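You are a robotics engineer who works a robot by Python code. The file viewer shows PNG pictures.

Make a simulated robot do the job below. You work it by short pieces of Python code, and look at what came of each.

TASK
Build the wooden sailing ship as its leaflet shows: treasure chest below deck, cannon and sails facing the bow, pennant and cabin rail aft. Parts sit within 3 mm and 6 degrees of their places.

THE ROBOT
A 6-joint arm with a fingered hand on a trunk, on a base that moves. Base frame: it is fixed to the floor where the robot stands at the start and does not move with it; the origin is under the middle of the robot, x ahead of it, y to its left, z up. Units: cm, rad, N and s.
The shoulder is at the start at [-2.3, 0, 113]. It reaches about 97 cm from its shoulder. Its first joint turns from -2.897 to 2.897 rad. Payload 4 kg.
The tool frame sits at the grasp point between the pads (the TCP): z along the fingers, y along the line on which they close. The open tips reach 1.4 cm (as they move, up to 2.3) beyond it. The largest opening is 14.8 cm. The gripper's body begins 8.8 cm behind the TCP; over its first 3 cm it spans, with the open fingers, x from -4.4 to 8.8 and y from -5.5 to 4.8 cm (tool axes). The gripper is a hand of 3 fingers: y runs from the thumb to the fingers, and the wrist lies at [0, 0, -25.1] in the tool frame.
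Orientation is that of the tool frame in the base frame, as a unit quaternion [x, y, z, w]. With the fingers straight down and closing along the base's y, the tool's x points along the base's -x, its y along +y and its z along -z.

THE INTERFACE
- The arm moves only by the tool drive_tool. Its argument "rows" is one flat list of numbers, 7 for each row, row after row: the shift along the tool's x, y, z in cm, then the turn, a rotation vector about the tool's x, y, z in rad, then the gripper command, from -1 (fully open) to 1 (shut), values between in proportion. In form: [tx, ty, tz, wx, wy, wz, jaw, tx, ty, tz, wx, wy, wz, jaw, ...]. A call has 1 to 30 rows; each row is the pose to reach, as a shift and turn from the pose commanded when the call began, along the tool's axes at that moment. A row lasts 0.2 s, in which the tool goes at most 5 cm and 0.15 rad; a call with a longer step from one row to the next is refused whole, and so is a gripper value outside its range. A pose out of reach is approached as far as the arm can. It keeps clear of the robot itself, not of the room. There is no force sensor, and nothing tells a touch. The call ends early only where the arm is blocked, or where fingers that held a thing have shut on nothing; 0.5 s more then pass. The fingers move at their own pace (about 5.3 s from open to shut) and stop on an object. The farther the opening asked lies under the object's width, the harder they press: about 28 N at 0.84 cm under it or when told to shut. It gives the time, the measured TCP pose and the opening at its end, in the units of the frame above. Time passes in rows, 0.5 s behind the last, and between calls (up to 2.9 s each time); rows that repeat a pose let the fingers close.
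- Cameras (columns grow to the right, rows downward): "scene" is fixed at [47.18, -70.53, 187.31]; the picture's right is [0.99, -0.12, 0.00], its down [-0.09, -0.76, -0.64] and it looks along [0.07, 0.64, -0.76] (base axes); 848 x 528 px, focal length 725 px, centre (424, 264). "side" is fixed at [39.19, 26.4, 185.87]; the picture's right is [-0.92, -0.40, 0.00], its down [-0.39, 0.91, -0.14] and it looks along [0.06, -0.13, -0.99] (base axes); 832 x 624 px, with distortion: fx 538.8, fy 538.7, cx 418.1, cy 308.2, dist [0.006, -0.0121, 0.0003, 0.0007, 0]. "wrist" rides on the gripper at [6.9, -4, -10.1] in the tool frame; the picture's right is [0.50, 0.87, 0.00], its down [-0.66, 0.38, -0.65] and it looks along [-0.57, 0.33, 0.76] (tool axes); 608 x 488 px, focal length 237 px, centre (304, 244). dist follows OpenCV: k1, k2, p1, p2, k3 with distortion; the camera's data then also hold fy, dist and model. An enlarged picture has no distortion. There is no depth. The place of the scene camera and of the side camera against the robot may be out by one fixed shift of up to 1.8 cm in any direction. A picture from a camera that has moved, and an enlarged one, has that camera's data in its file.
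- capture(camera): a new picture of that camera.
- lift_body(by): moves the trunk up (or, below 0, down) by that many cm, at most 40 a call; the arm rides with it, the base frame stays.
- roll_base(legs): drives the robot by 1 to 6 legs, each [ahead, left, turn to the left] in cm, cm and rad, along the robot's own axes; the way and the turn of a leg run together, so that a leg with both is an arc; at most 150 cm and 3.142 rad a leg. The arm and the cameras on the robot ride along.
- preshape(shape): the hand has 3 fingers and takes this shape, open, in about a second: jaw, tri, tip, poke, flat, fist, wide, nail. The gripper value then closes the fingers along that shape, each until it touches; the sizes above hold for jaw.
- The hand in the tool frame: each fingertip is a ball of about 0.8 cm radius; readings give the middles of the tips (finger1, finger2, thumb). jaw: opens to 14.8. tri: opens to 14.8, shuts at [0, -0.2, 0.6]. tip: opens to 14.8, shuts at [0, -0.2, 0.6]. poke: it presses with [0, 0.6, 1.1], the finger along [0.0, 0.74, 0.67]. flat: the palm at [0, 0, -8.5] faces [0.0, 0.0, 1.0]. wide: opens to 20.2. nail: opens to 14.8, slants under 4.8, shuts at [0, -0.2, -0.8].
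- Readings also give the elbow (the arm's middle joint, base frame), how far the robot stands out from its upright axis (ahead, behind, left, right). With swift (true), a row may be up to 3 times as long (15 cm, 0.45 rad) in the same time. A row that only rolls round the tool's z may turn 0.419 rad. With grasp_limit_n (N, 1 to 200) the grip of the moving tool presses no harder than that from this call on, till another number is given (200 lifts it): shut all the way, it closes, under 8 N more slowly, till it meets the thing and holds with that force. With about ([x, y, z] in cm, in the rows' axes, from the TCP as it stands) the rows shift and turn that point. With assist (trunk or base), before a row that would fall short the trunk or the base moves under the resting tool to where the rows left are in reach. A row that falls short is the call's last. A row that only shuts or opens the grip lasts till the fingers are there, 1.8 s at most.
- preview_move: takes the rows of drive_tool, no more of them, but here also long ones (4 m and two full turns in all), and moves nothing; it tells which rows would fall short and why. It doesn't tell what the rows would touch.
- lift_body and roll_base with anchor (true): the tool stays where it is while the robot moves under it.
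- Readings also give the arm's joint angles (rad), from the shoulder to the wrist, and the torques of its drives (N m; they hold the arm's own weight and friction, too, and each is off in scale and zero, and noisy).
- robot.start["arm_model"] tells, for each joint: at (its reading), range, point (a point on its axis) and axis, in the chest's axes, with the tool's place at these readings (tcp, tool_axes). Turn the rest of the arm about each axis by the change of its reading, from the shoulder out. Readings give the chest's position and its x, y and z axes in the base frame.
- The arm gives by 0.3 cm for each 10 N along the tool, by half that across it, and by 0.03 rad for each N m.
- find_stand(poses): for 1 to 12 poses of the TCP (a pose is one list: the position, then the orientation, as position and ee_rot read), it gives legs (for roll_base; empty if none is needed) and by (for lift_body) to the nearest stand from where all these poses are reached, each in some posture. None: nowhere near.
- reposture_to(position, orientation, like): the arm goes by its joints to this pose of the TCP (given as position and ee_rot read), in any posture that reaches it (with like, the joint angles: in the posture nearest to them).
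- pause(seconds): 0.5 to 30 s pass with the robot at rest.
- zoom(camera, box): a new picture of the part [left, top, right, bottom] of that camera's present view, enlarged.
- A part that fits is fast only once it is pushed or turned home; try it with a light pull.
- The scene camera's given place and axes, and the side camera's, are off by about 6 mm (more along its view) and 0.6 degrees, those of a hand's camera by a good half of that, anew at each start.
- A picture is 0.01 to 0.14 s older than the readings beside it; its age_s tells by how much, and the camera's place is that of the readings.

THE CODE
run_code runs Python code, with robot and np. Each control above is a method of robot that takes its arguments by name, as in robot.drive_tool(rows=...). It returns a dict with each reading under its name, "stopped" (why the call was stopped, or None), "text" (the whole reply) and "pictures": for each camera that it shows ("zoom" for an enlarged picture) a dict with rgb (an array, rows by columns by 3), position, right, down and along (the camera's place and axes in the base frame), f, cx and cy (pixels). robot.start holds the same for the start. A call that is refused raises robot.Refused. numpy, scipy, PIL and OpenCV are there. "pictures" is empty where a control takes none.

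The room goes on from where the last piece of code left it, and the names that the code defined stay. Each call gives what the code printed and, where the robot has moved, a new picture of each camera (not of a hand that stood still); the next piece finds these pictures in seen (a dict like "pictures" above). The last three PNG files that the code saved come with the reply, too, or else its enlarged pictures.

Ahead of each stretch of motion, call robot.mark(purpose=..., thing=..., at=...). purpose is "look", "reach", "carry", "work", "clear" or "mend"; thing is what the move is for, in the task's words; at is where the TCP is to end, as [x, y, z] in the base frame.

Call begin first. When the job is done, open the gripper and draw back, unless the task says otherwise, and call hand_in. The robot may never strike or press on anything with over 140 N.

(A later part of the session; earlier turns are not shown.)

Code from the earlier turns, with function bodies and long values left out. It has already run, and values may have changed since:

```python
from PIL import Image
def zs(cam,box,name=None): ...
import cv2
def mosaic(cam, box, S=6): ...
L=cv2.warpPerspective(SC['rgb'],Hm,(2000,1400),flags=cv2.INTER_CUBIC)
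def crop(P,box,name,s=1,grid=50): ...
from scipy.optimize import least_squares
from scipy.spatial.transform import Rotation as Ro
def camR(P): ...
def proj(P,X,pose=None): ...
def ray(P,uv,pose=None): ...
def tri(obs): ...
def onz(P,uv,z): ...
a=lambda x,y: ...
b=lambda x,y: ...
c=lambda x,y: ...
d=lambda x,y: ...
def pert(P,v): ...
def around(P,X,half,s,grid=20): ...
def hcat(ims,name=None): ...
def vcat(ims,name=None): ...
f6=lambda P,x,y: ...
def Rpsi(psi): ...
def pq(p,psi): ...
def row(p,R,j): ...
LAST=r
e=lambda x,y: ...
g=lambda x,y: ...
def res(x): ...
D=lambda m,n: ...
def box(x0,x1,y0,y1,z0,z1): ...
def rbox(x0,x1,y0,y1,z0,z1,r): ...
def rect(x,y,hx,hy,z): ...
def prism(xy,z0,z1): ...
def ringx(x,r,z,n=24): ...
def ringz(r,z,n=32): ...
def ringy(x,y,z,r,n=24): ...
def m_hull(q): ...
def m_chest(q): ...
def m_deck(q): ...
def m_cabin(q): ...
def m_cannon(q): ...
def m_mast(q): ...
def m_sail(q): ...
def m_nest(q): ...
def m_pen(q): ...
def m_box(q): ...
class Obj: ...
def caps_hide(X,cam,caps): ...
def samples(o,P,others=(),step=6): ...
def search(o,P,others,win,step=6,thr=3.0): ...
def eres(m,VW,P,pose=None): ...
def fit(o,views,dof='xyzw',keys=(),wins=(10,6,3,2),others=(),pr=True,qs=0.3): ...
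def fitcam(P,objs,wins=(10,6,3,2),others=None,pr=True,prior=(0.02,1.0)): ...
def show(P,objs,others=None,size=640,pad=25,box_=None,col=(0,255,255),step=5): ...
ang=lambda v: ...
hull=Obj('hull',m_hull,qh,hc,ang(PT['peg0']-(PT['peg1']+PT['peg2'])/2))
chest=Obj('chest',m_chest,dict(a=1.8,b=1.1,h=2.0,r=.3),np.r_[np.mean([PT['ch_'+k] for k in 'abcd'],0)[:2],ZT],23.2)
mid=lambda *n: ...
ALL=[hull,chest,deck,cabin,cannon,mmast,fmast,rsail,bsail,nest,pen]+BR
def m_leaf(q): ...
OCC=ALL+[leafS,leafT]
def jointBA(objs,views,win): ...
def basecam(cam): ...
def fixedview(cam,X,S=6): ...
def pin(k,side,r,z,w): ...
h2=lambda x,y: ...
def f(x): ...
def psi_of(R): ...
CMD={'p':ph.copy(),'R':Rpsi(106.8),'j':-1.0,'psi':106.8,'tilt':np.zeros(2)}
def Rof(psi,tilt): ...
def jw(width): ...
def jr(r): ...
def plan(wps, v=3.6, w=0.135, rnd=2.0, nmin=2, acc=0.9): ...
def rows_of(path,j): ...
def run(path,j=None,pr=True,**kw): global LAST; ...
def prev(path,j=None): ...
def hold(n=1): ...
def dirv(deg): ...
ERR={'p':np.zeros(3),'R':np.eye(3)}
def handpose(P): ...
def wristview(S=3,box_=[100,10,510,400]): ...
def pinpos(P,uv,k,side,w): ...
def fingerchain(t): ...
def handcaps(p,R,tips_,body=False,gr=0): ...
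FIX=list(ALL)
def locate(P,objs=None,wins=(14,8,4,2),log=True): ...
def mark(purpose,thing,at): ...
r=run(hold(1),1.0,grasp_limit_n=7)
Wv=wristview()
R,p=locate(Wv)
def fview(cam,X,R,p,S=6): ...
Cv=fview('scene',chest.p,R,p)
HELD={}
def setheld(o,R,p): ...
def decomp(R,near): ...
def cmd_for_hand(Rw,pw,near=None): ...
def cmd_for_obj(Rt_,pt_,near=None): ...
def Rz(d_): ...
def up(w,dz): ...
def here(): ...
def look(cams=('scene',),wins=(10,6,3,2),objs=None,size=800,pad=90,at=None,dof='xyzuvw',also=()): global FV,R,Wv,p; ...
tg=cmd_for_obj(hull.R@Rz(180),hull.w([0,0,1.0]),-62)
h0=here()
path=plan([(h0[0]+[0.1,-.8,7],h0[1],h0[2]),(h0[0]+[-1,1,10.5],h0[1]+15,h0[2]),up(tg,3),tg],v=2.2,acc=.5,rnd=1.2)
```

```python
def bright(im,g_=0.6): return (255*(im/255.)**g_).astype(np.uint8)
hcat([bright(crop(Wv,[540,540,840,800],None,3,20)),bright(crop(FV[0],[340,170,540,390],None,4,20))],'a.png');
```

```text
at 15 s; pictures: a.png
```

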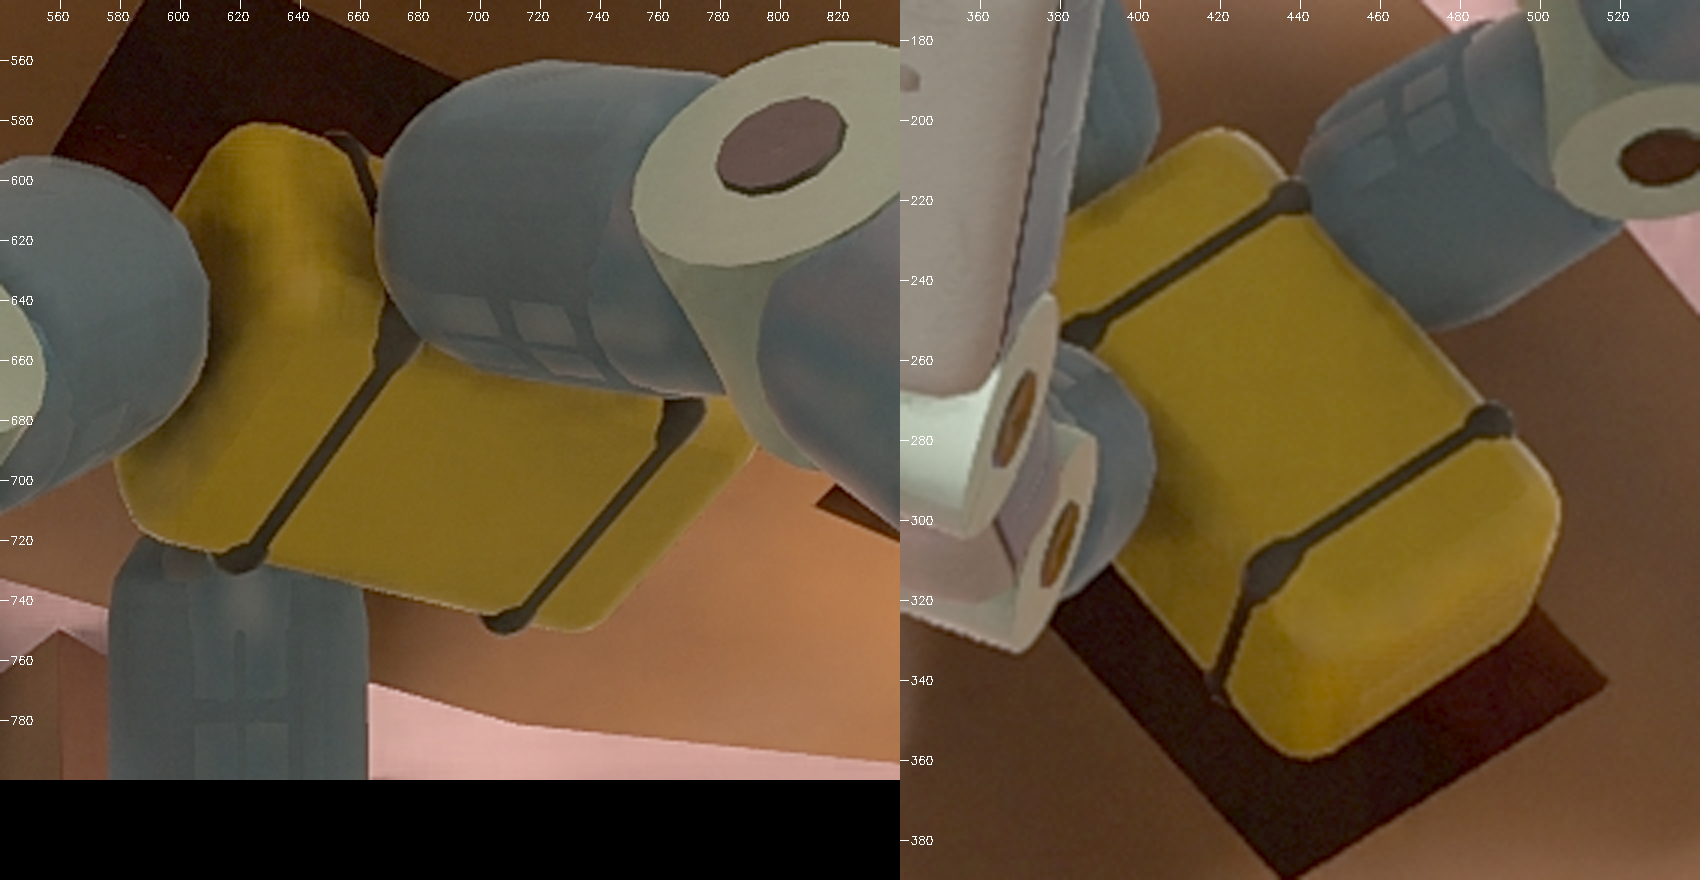

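```python
def pnp(o,obs):
    R0_,p0_=o.R,o.p
    def f(x): return np.concatenate([proj(P,Ro.from_rotvec(x[:3]).as_matrix()@R0_@np.array(X)+p0_+x[3:])-uv for P,X,uv in obs])
    s=least_squares(f,np.zeros(6)); o.R=Ro.from_rotvec(s.x[:3]).as_matrix()@R0_; o.p=p0_+s.x[3:]; print(np.round(s.fun,1))
def onhull(o,x=(0,0,0)): print(o.name,'on hull',hull.loc(o.w(x)),np.round(Ro.from_matrix(hull.R.T@o.R).as_euler('ZYX',degrees=True),2))
k1,k2,k3,k4=[1.1,-1.04,1.9],[1.1,1.04,1.9],[-1.1,1.04,1.9],[-1.1,-1.04,1.9]
pnp(chest,[(Wv,k1,(673,652)),(Wv,k2,(621,725)),(Wv,k3,(710,745)),(Wv,k4,(767,678)),(FV[0],k1,(438,219.5)),(FV[0],k2,(386,253)),(FV[0],k3,(432,312)),(FV[0],k4,(487,276))])
onhull(chest)
fit(chest,[Wv]+FV,'xyzuvw',wins=(4,3,2),others=OCC); onhull(chest); onhull(chest,(0,0,1)); setheld(chest,R,p)
print('tips in chest',chest.loc(np.array(LAST['fingertips'])@R.T+p))
hcat([show(Wv,[chest],OCC,700,60),show(FV[0],[chest],OCC,700,60)],'b.png');
```

```text
[ 0.6 -0.6 -1.5  1.3 -1.3  0.3 -0.4 -0.4  1.8 -0.4 -1.3  1.7  1.6 -0.   1.7 -0.4]
chest on hull [0.025 0.032 0.542] [-178.16   -8.33   -0.01]
chest [71.    -2.128 81.896] [119.41  -8.36  -0.18] {} [(43, 44, 0.41), (51, 53, 0.35)]
chest on hull [0.015 0.033 0.534] [-178.6    -8.36   -0.18]
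chest on hull [0.16  0.034 1.523] [-178.6    -8.36   -0.18]
in hand [-0.072  0.995  2.272] [-178.01  -12.59   -0.02]
tips in chest [[ 0.651 -1.763  1.66 ]
 [ 0.682  1.768  1.695]
 [ 2.811 -0.167  1.434]]
at 15 s; pictures: b.png
```

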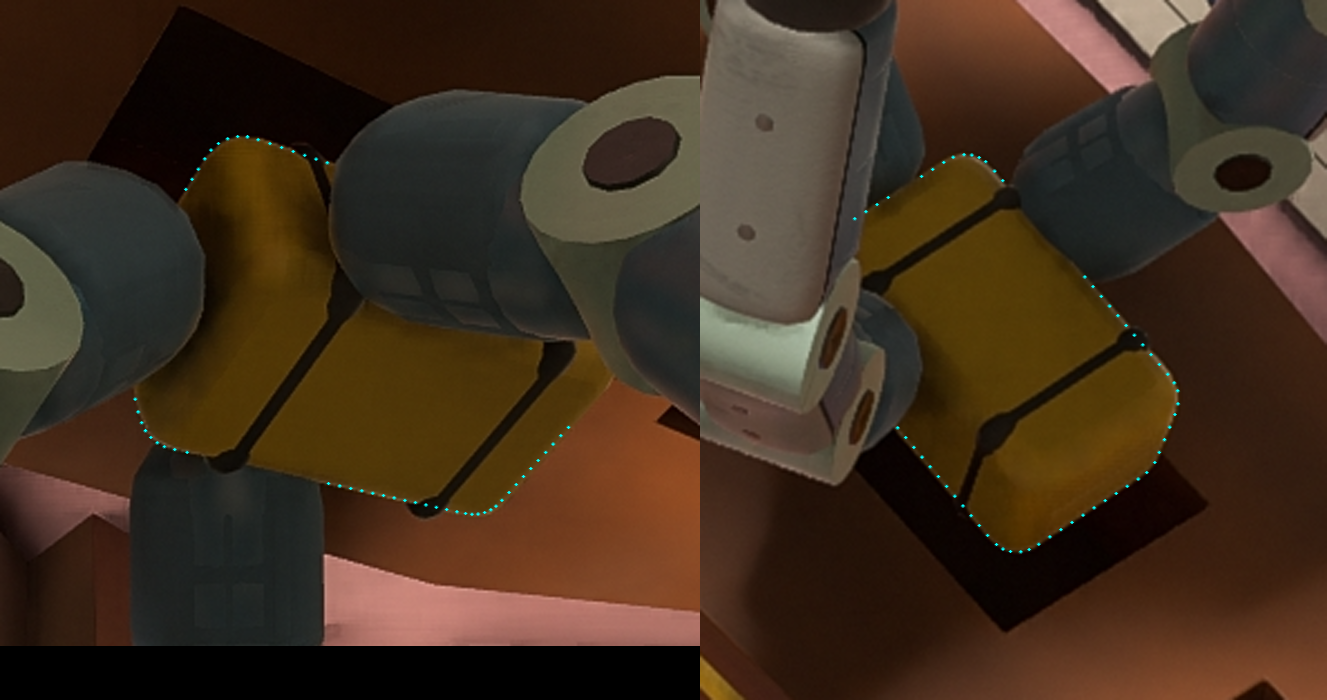

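```python
print(proj(Wv,np.array(LAST['fingertips'])@R.T+p))
Rt_=hull.R@Ro.from_euler('ZYX',[180,-3.5,0],degrees=True).as_matrix()
tg=cmd_for_obj(Rt_,hull.w([0.05,0,-0.66])); print(tg)
path=plan([tg],v=.6,acc=.25); mark('carry','treasure chest',tg[0]); run(path)
look(wins=(8,5,3,2)); onhull(chest,(0,0,1)); print(hull.loc(np.array(LAST['fingertips'])@R.T+p))
```

```text
[[711.607 619.713]
 [617.266 744.667]
 [564.456 645.564]]
(array([70.294, -1.135, 82.729]), np.float64(-63.641912276871075), array([-0.148, -0.077]))
5 rows t 16.3 cmd [70.294 -1.135 82.729] read [70.42, -0.97, 82.58] w 2.41 [[1.68, 0.66, 0.51], [-1.85, 0.76, 0.47], [0.0, -1.31, 0.26]] q [0.333, 0.696, 0.0, 1.826, -0.251, 0.429, 1.3] tq [0.89, -22.73, 0.49, -2.77, 0.0, -0.11, -0.07]
cam [-0.147  0.206  0.172] [-0.088  0.08  -0.017] 732 746 0.25
hand [70.358 -0.897 82.807] psi -63.79 err [0.064 0.238 0.078] [ 0.308  0.336 -0.154]
chest [70.875 -2.163 80.718] [118.59  -3.38   1.32] {} [(29, 31, 0.15), (23, 23, 0.29)]
in hand [-0.097  1.016  2.279] [-177.58  -12.51    0.97]
on hull [-0.013 -0.094 -0.644] [-179.42   -3.38    1.32]
chest on hull [ 0.046 -0.071  0.354] [-179.42   -3.38    1.32]
[[-0.589  1.701  1.047]
 [-0.607 -1.831  1.1  ]
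 [-2.625  0.083  0.98 ]]
at 16 s; pictures: scene, wrist, side, b.png
```

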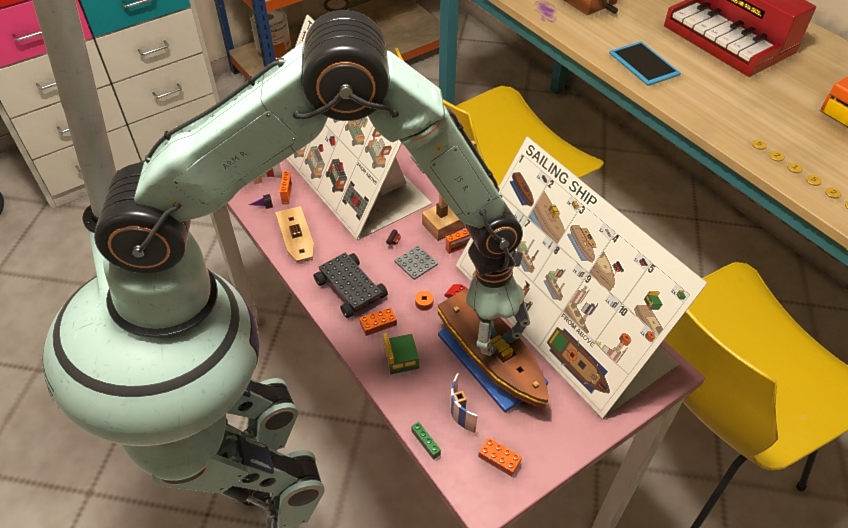

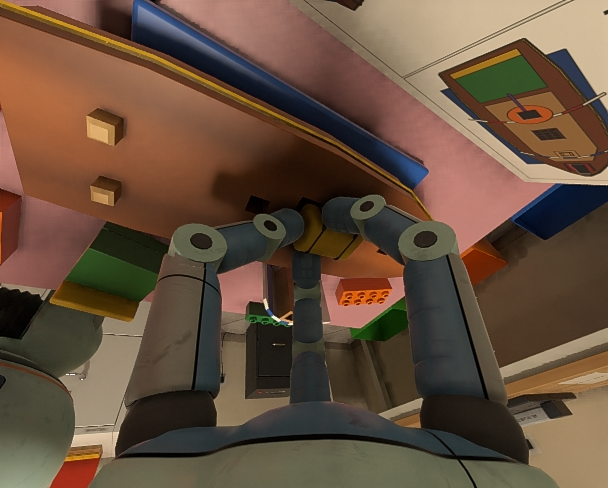

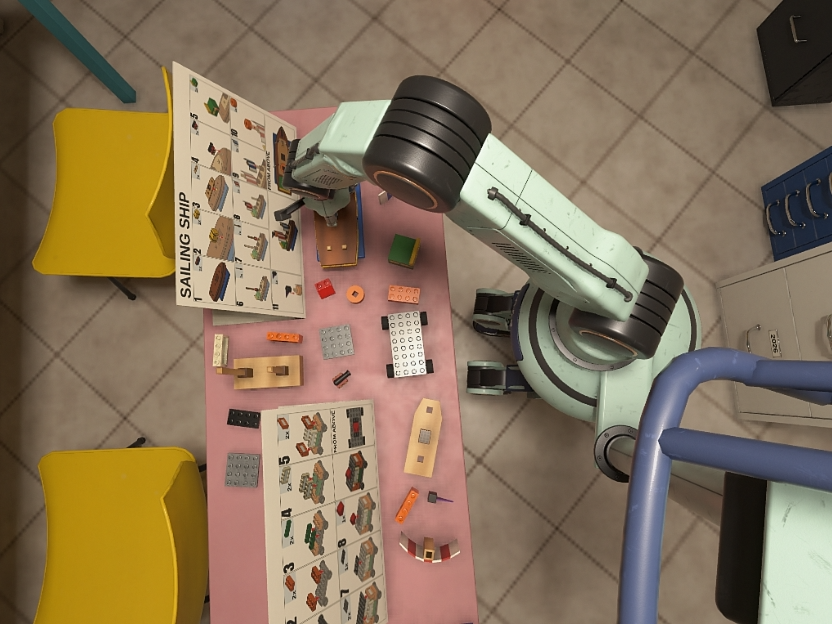

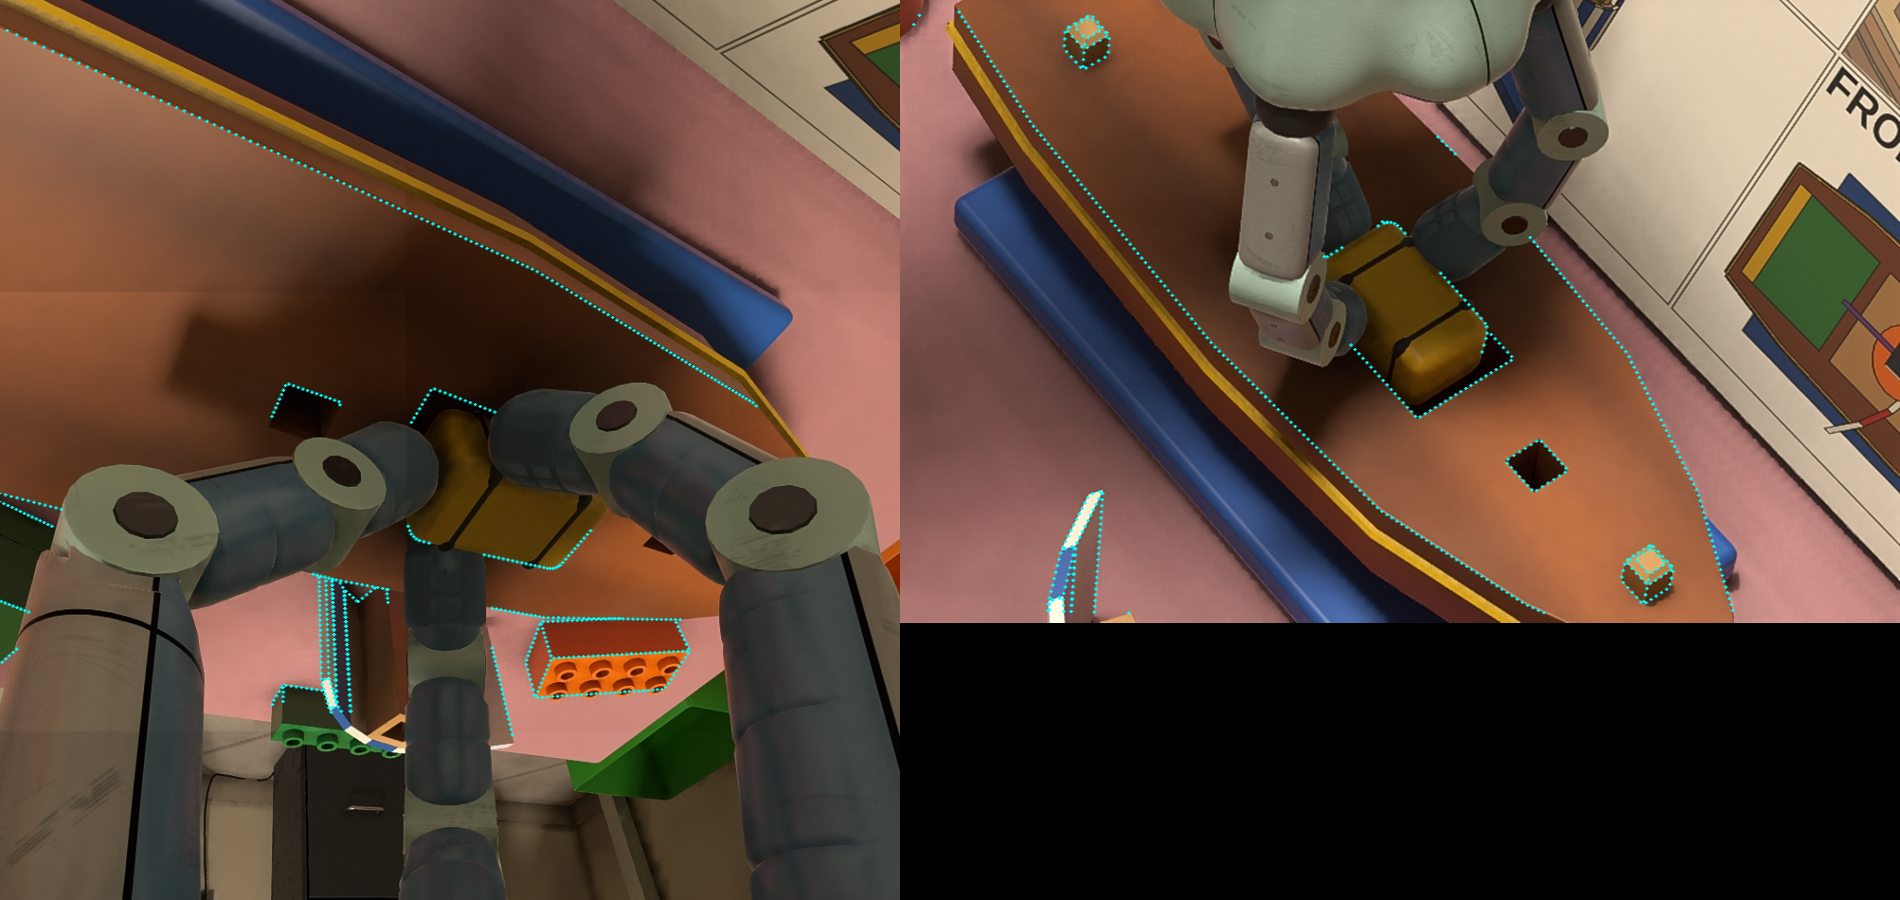

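```python
path=hold(2); path[:,:3]+=hull.R@np.array([0.06,0.06,0.15])
mark('clear','treasure chest',path[-1,:3]); run(path,[jr(2.3),jr(2.7)])
HELD.clear(); chest.R=hull.R@Rz(180); chest.p=hull.w([0,0,-2.8])
look(at=hull.p)
```

```text
2 rows t 17.6 cmd [70.375 -1.16  82.879] read [70.56, -1.05, 82.88] w 3.85 [[2.43, 1.31, 0.6], [-2.31, 1.27, 0.61], [-0.01, -2.39, 0.37]] q [0.337, 0.691, 0.0, 1.822, -0.243, 0.435, 1.288] tq [0.06, -19.82, 0.7, -1.69, 0.22, 0.22, -0.09]
cam [ 0.091 -0.066 -0.025] [ 0.041 -0.147  0.175] 799 810 0.22
hand [70.486 -1.052 83.114] psi -63.83 err [0.111 0.108 0.235] [ 0.4    0.27  -0.178]
at 18 s; pictures: scene, wrist, side, b.png
```

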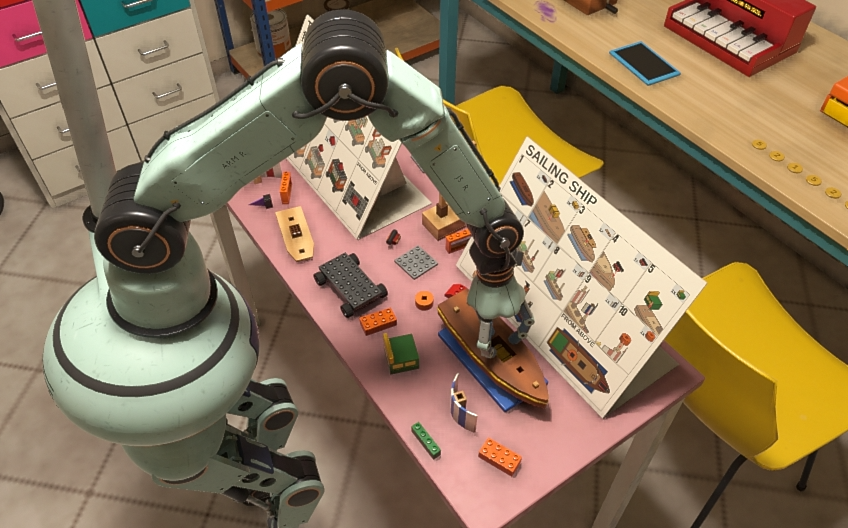

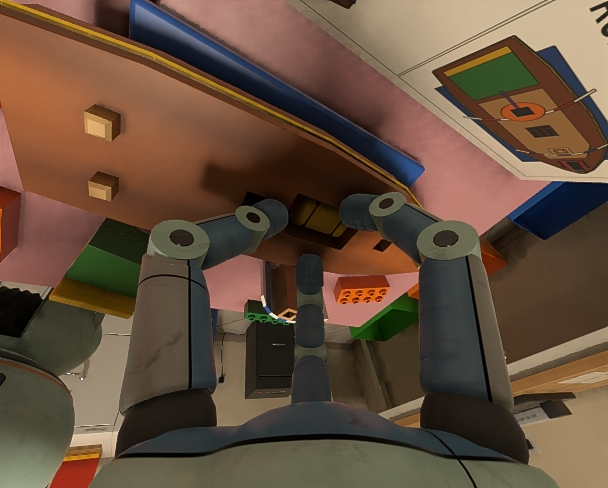

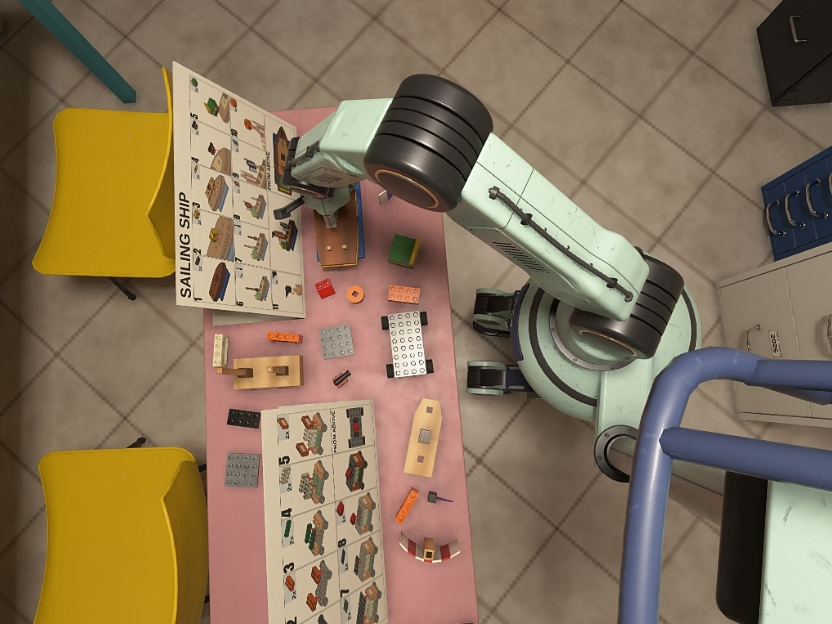

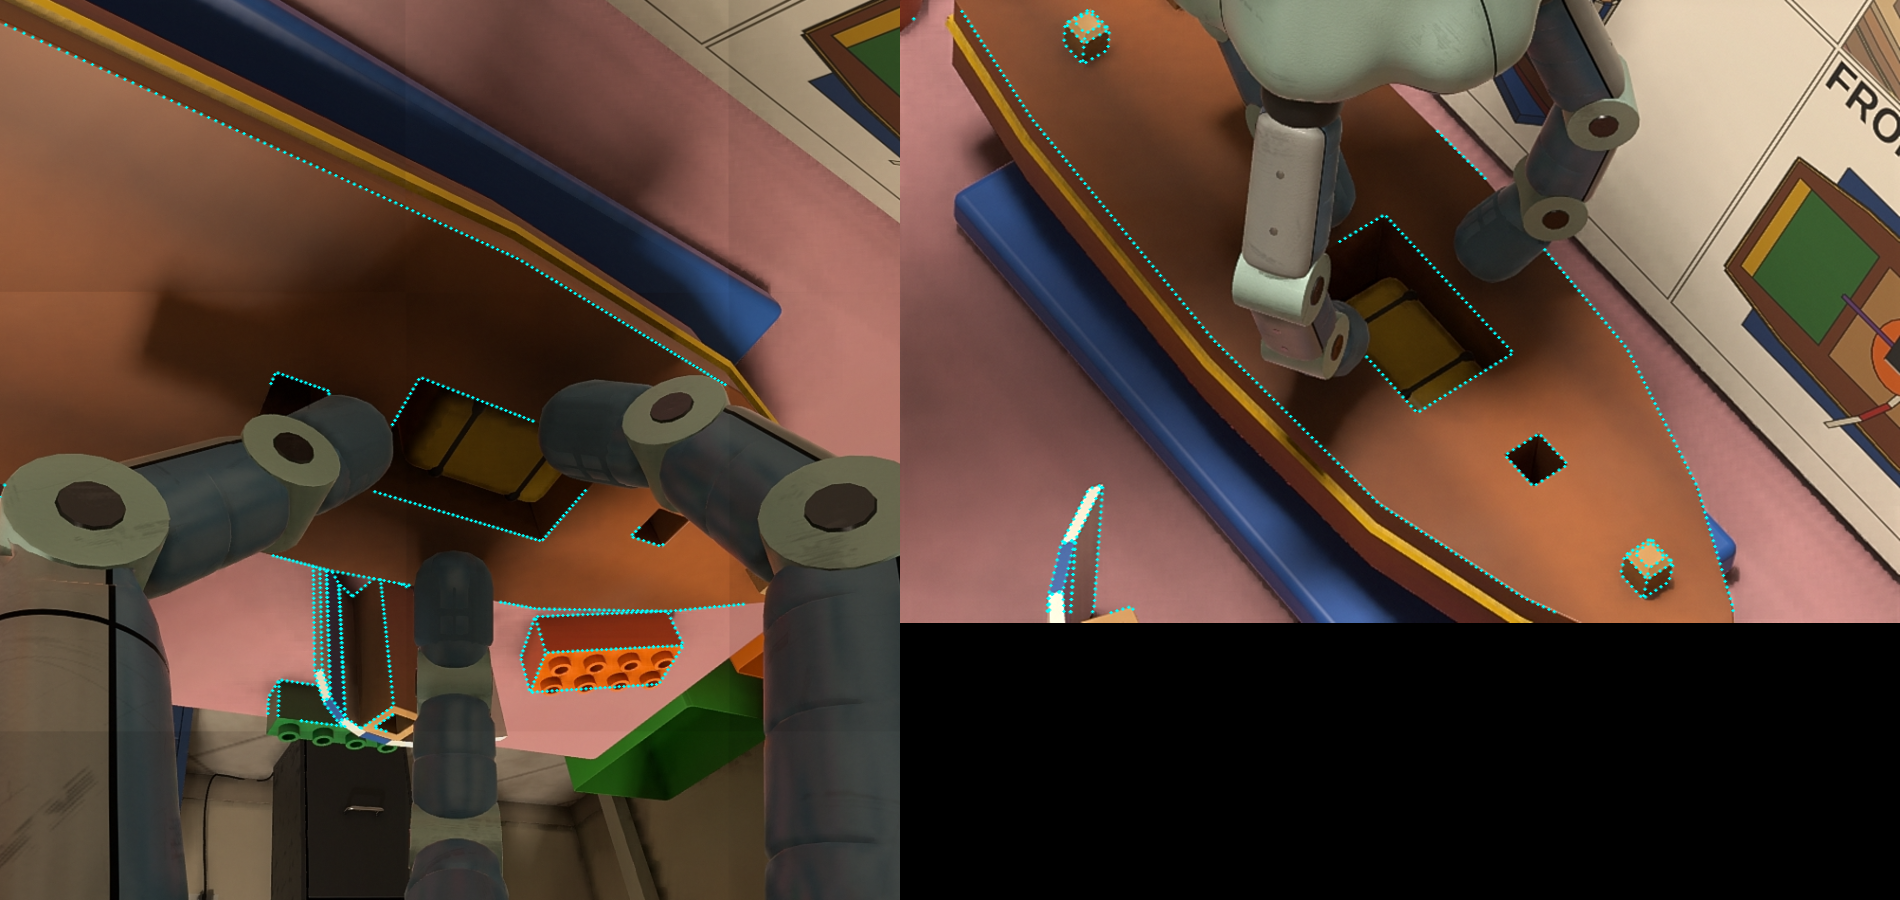

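```python
def m_hull(q):
    peg=lambda x,y:np.vstack([rect(x,y,q['ph'],q['ph'],0),rect(x,y,q['ph'],q['ph'],q['h1']),rect(x,y,q['pt'],q['pt'],q['h2'])])
    hl=[(q['x%d'%i],q['y%d'%i]) for i in range(7)]; ol=hl+[(x,-y) for x,y in hl[::-1]]; hx,hy=q['hx'],q['hy']
    mir=lambda l:l+[(x,-y) for x,y in l]
    return [('l',rect(0,0,hx,hy,0)),('l',rect(q['xf'],0,q['hh'],q['hh'],0)),('l',rect(q['xm'],0,q['hh'],q['hh'],0)),
      ('s',peg(q['xp'],0)),('s',peg(q['xs'],q['ys'])),('s',peg(q['xs'],-q['ys'])),('l',np.array([[x,y,0] for x,y in ol])),
      ('o',prism(mir(hl[:2]+[(-hx,4.27)]),-3,-.01)),('o',prism(mir([(hx,3.98)]+hl[3:]),-3,-.01)),('o',box(-hx,hx,hy,4.05,-3,-.01)),('o',box(-hx,hx,-4.05,-hy,-3,-.01))]
hull.fn=m_hull; hull.build()
def gam(P):
    P['sm']=cv2.GaussianBlur((255*(P['rgb']/255.)**0.65).astype(np.float32),(0,0),0.8); return P
fit(chest,[gam(Wv),gam(FV[0])],'xyzw',wins=(10,6,3,2),others=OCC); onhull(chest)
hcat([bright(show(Wv,[chest],OCC,700,60)),bright(show(FV[0],[chest],OCC,700,60))],'b.png');
```

```text
chest [70.827 -2.013 78.619] [118.1   0.    0. ] {} [(26, 30, 0.08), (20, 28, 0.09)]
chest on hull [-0.168 -0.066 -2.743] [-179.91    0.      0.  ]
at 18 s; pictures: b.png
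```

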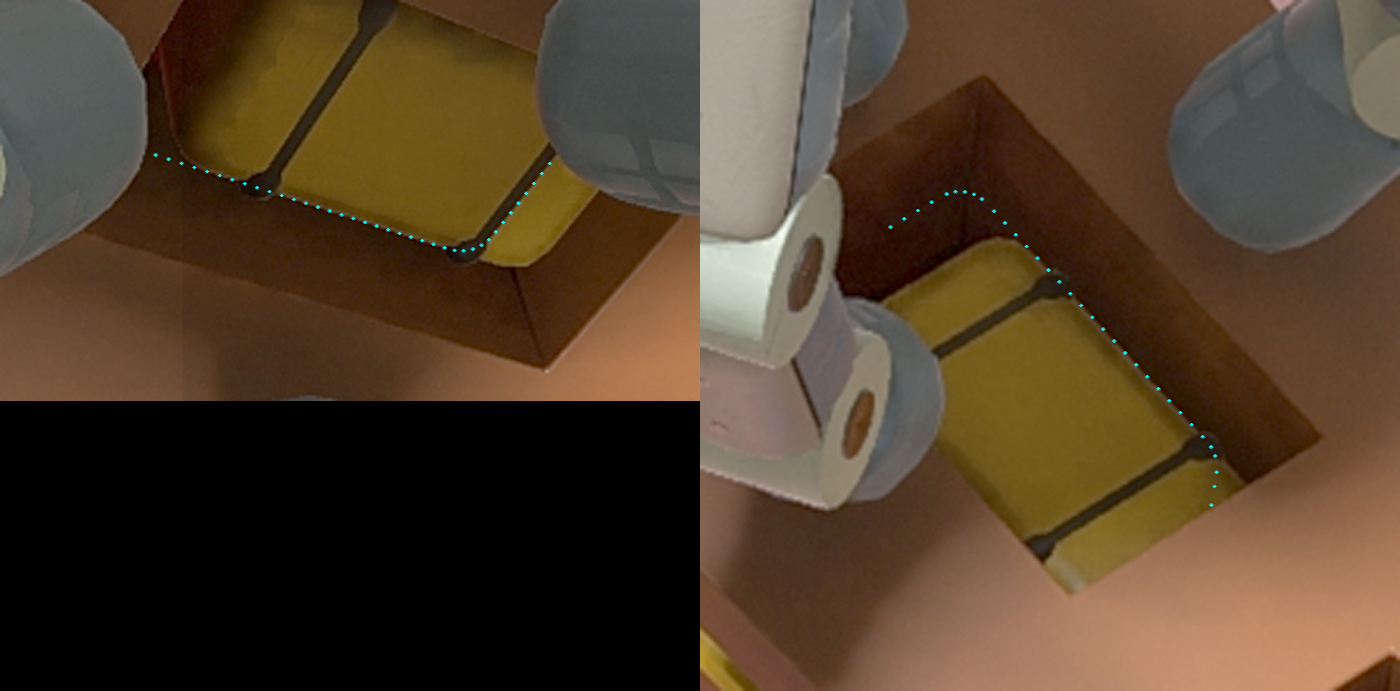

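```python
chest.p+=hull.R[:,0]*0.65
fit(chest,[Wv,FV[0]],'xyzw',wins=(6,3,2),others=OCC); onhull(chest)
hcat([bright(show(Wv,[chest],OCC,700,90)),bright(show(FV[0],[chest],OCC,700,60))],'b.png');
hcat([cv2.resize(L[270:470,500:720],None,fx=4,fy=4,interpolation=cv2.INTER_CUBIC),cv2.resize(L[330:420,950:1080],None,fx=8,fy=8,interpolation=cv2.INTER_CUBIC)],'c.png');
```

```text
chest [71.124 -2.569 78.621] [118.27   0.     0.  ] {} [(45, 46, 0.24), (23, 24, 0.1)]
chest on hull [ 0.462 -0.065 -2.741] [-179.74    0.      0.  ]
at 18 s; pictures: b.png, c.png
```

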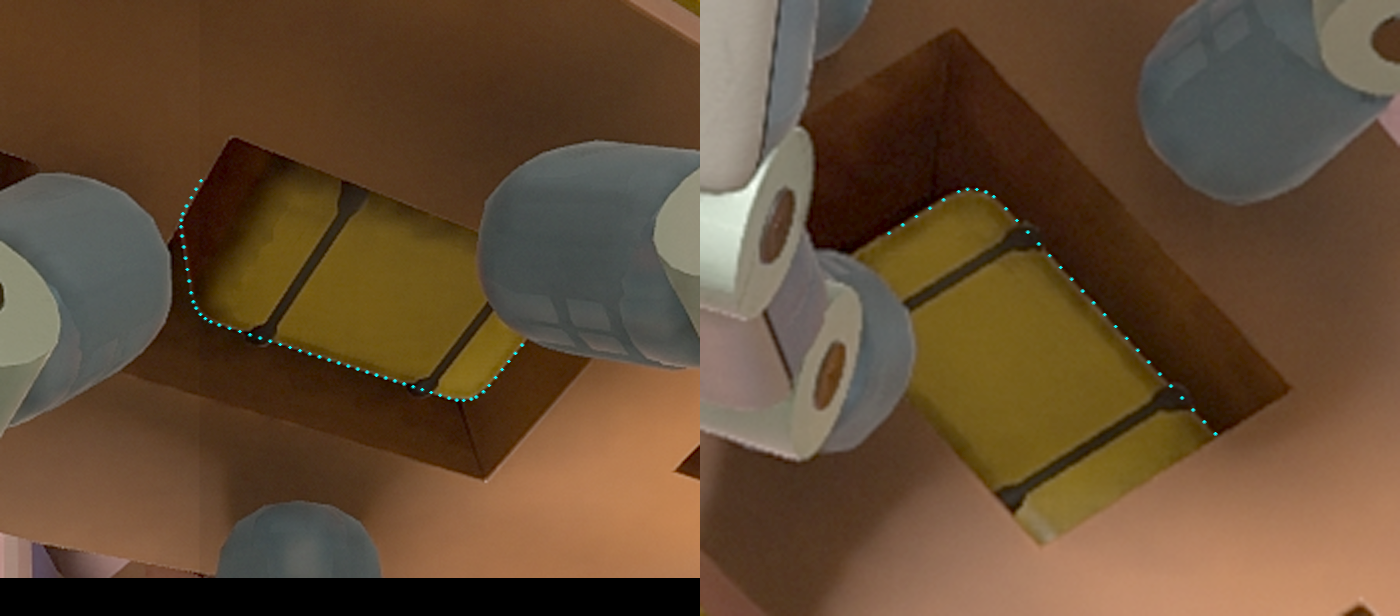

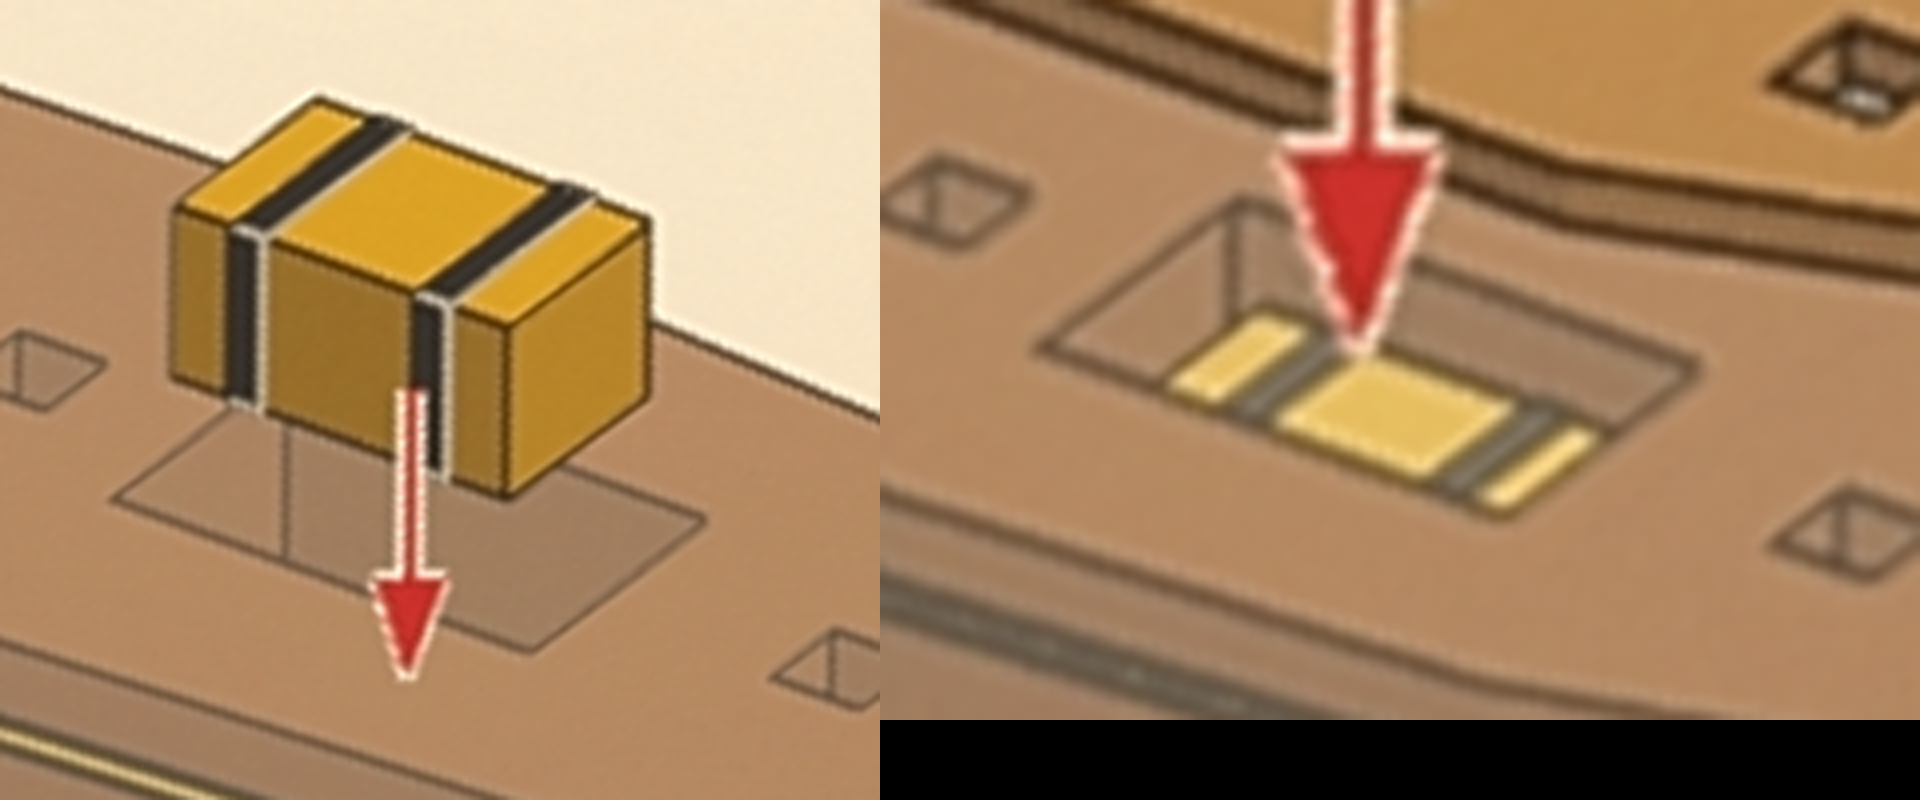

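```python
print('thumb now',hull.loc(np.array(LAST['fingertips'][2])@R.T+p))
th=np.array([-0.04,-4.62,0.62]); Rk=R.copy()
def thumb_at(x): return (hull.w(x)-Rk@th-np.array([.12,.18,.07]),CMD['psi'],CMD['tilt'].copy())
tg=thumb_at([0.95,-0.05,-0.12])
print('fingers',hull.loc(np.array([[3.98,2.3,.6],[-3.98,2.3,.6]])@Rk.T+tg[0]))
path=plan([up(here(),1.2),up(tg,2.0),tg],v=1.1,acc=.3,rnd=.5); prev(path)
mark('mend','treasure chest',tg[0]); run(path,jr(4.6))
look(at=hull.p); fit(chest,[gam(Wv),gam(FV[0])],'xyw',wins=(5,3,2),others=OCC); onhull(chest); print('thumb now',hull.loc(np.array(LAST['fingertips'][2])@R.T+p))
```

```text
thumb now [-3.477  0.149  1.009]
fingers [[ 8.006  3.559  0.931]
 [ 7.755 -4.397  0.912]]
13 every row is in reach
fingertips at the last pose, as now bent (base frame): [[76.2, -7.2, 82.0], [71.9, -9.4, 82.0], [72.4, -5.0, 81.6]]
13 rows t 20.4 cmd [73.25  -7.162 82.513] read [73.37, -6.96, 82.66] w 7.55 [[3.96, 2.37, 0.54], [-4.06, 2.29, 0.58], [0.02, -4.6, 0.65]] q [0.447, 0.759, 0.0, 1.686, -0.164, 0.492, 1.107] tq [1.81, -21.23, 0.84, -2.7, -0.1, -0.08, -0.02]
cam [-0.045  0.03   0.11 ] [-0.126  0.11   0.031] 804 813 0.26
hand [73.247 -6.958 82.788] psi -63.71 err [-0.003  0.204  0.275] [ 0.355  0.3   -0.069]
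chest [71.137 -2.549 78.621] [118.13   0.     0.  ] {} [(38, 39, 0.19), (6, 6, 0.13)]
chest on hull [ 0.451 -0.044 -2.741] [-179.88    0.      0.  ]
thumb now [ 0.898 -0.098  0.056]
at 20 s; pictures: scene, wrist, side, b.png
```

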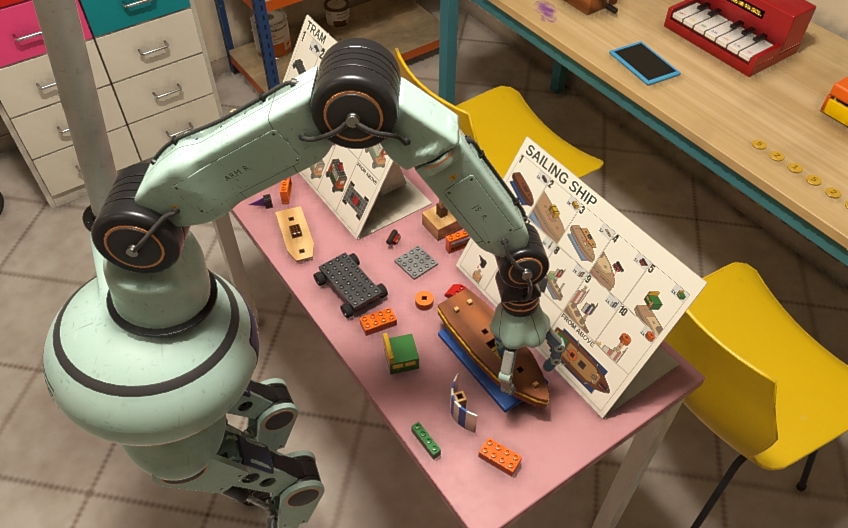

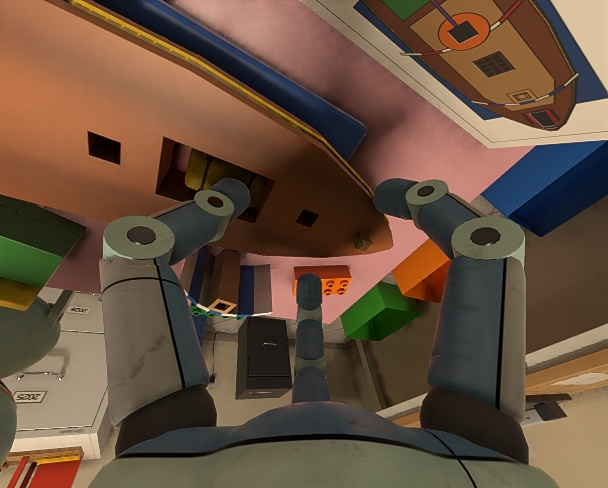

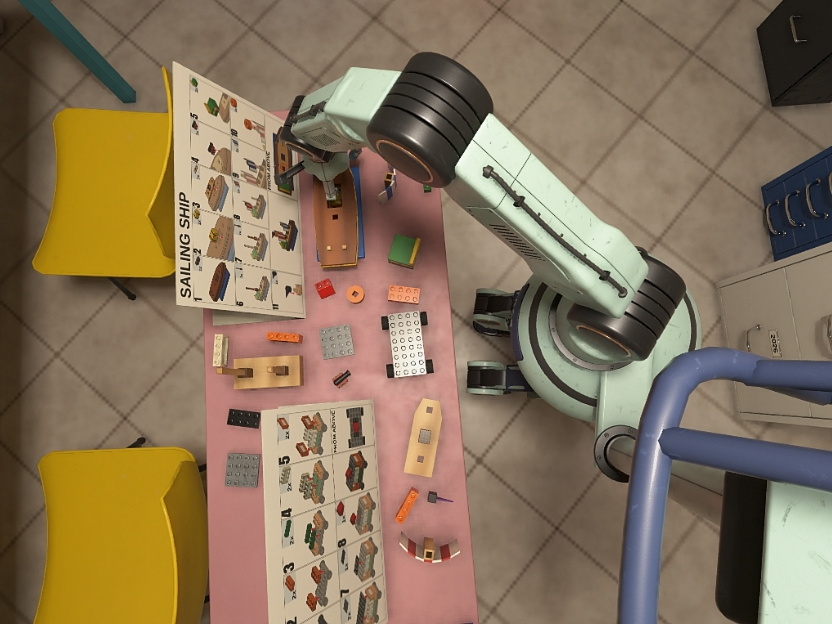

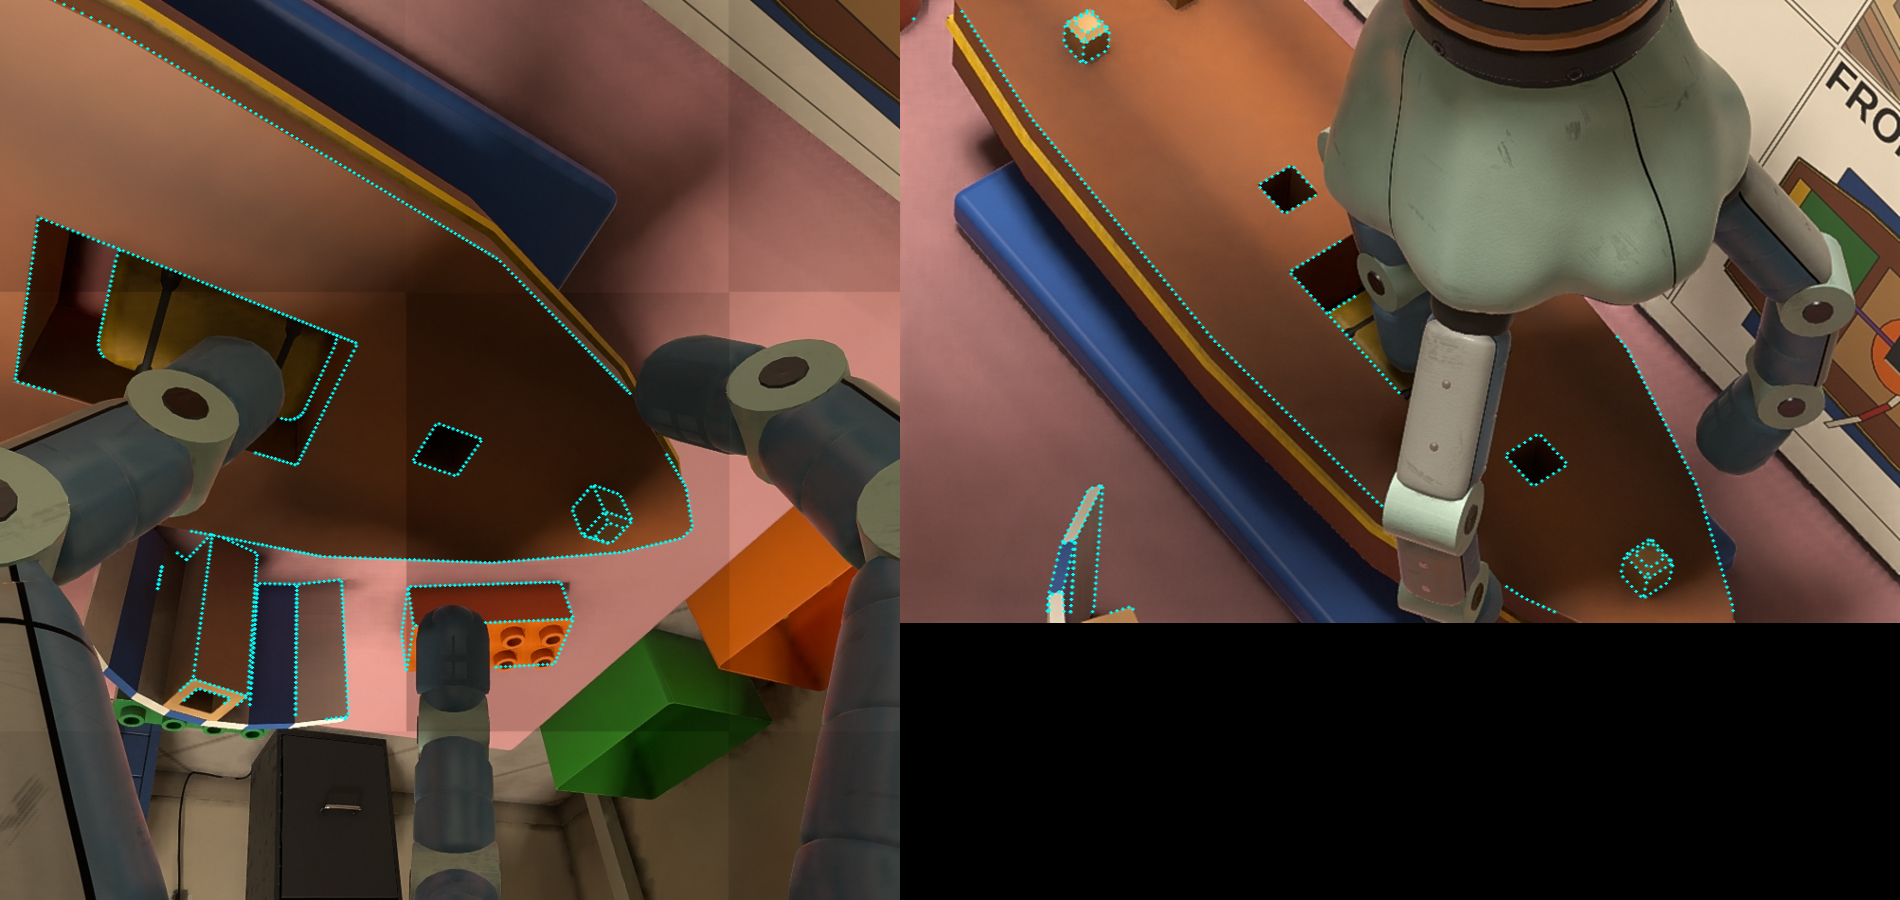

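```python
tg=(CMD['p']+hull.R@np.array([-0.55,0.02,0.02]),CMD['psi'],CMD['tilt'].copy())
mark('mend','treasure chest',tg[0]); run(plan([tg],v=.25,acc=.15))
chest.p+=hull.R[:,0]*-0.35
look(at=hull.p); fit(chest,[gam(Wv),gam(FV[0])],'xyw',wins=(14,8,3,2),others=OCC); onhull(chest); print('thumb now',hull.loc(np.array(LAST['fingertips'][2])@R.T+p))
hcat([bright(show(Wv,[chest,hull],OCC,700,box_=[130,330,630,730])),bright(show(FV[0],[chest,hull],OCC,900,60))],'b.png');
```

```text
4 rows t 21.6 cmd [73.009 -6.667 82.533] read [73.15, -6.55, 82.58] w 7.5 [[3.96, 2.37, 0.54], [-4.06, 2.29, 0.58], [-0.07, -4.46, 0.67]] q [0.44, 0.756, 0.0, 1.695, -0.166, 0.487, 1.114] tq [0.49, -21.08, 0.74, -2.32, 0.09, 0.04, -0.08]
cam [0.222 0.06  0.003] [ 0.11  -0.101 -0.016] 823 834 0.22
hand [73.107 -6.529 82.763] psi -63.71 err [0.098 0.138 0.23 ] [ 0.577  0.36  -0.066]
chest [70.72  -2.502 78.621] [130.21   0.     0.  ] {} [(30, 41, 0.33)]
chest on hull [ 0.214 -0.39  -2.741] [-167.8    0.     0. ]
thumb now [ 0.586 -0.112  0.05 ]
at 22 s; pictures: scene, wrist, side, b.png
```

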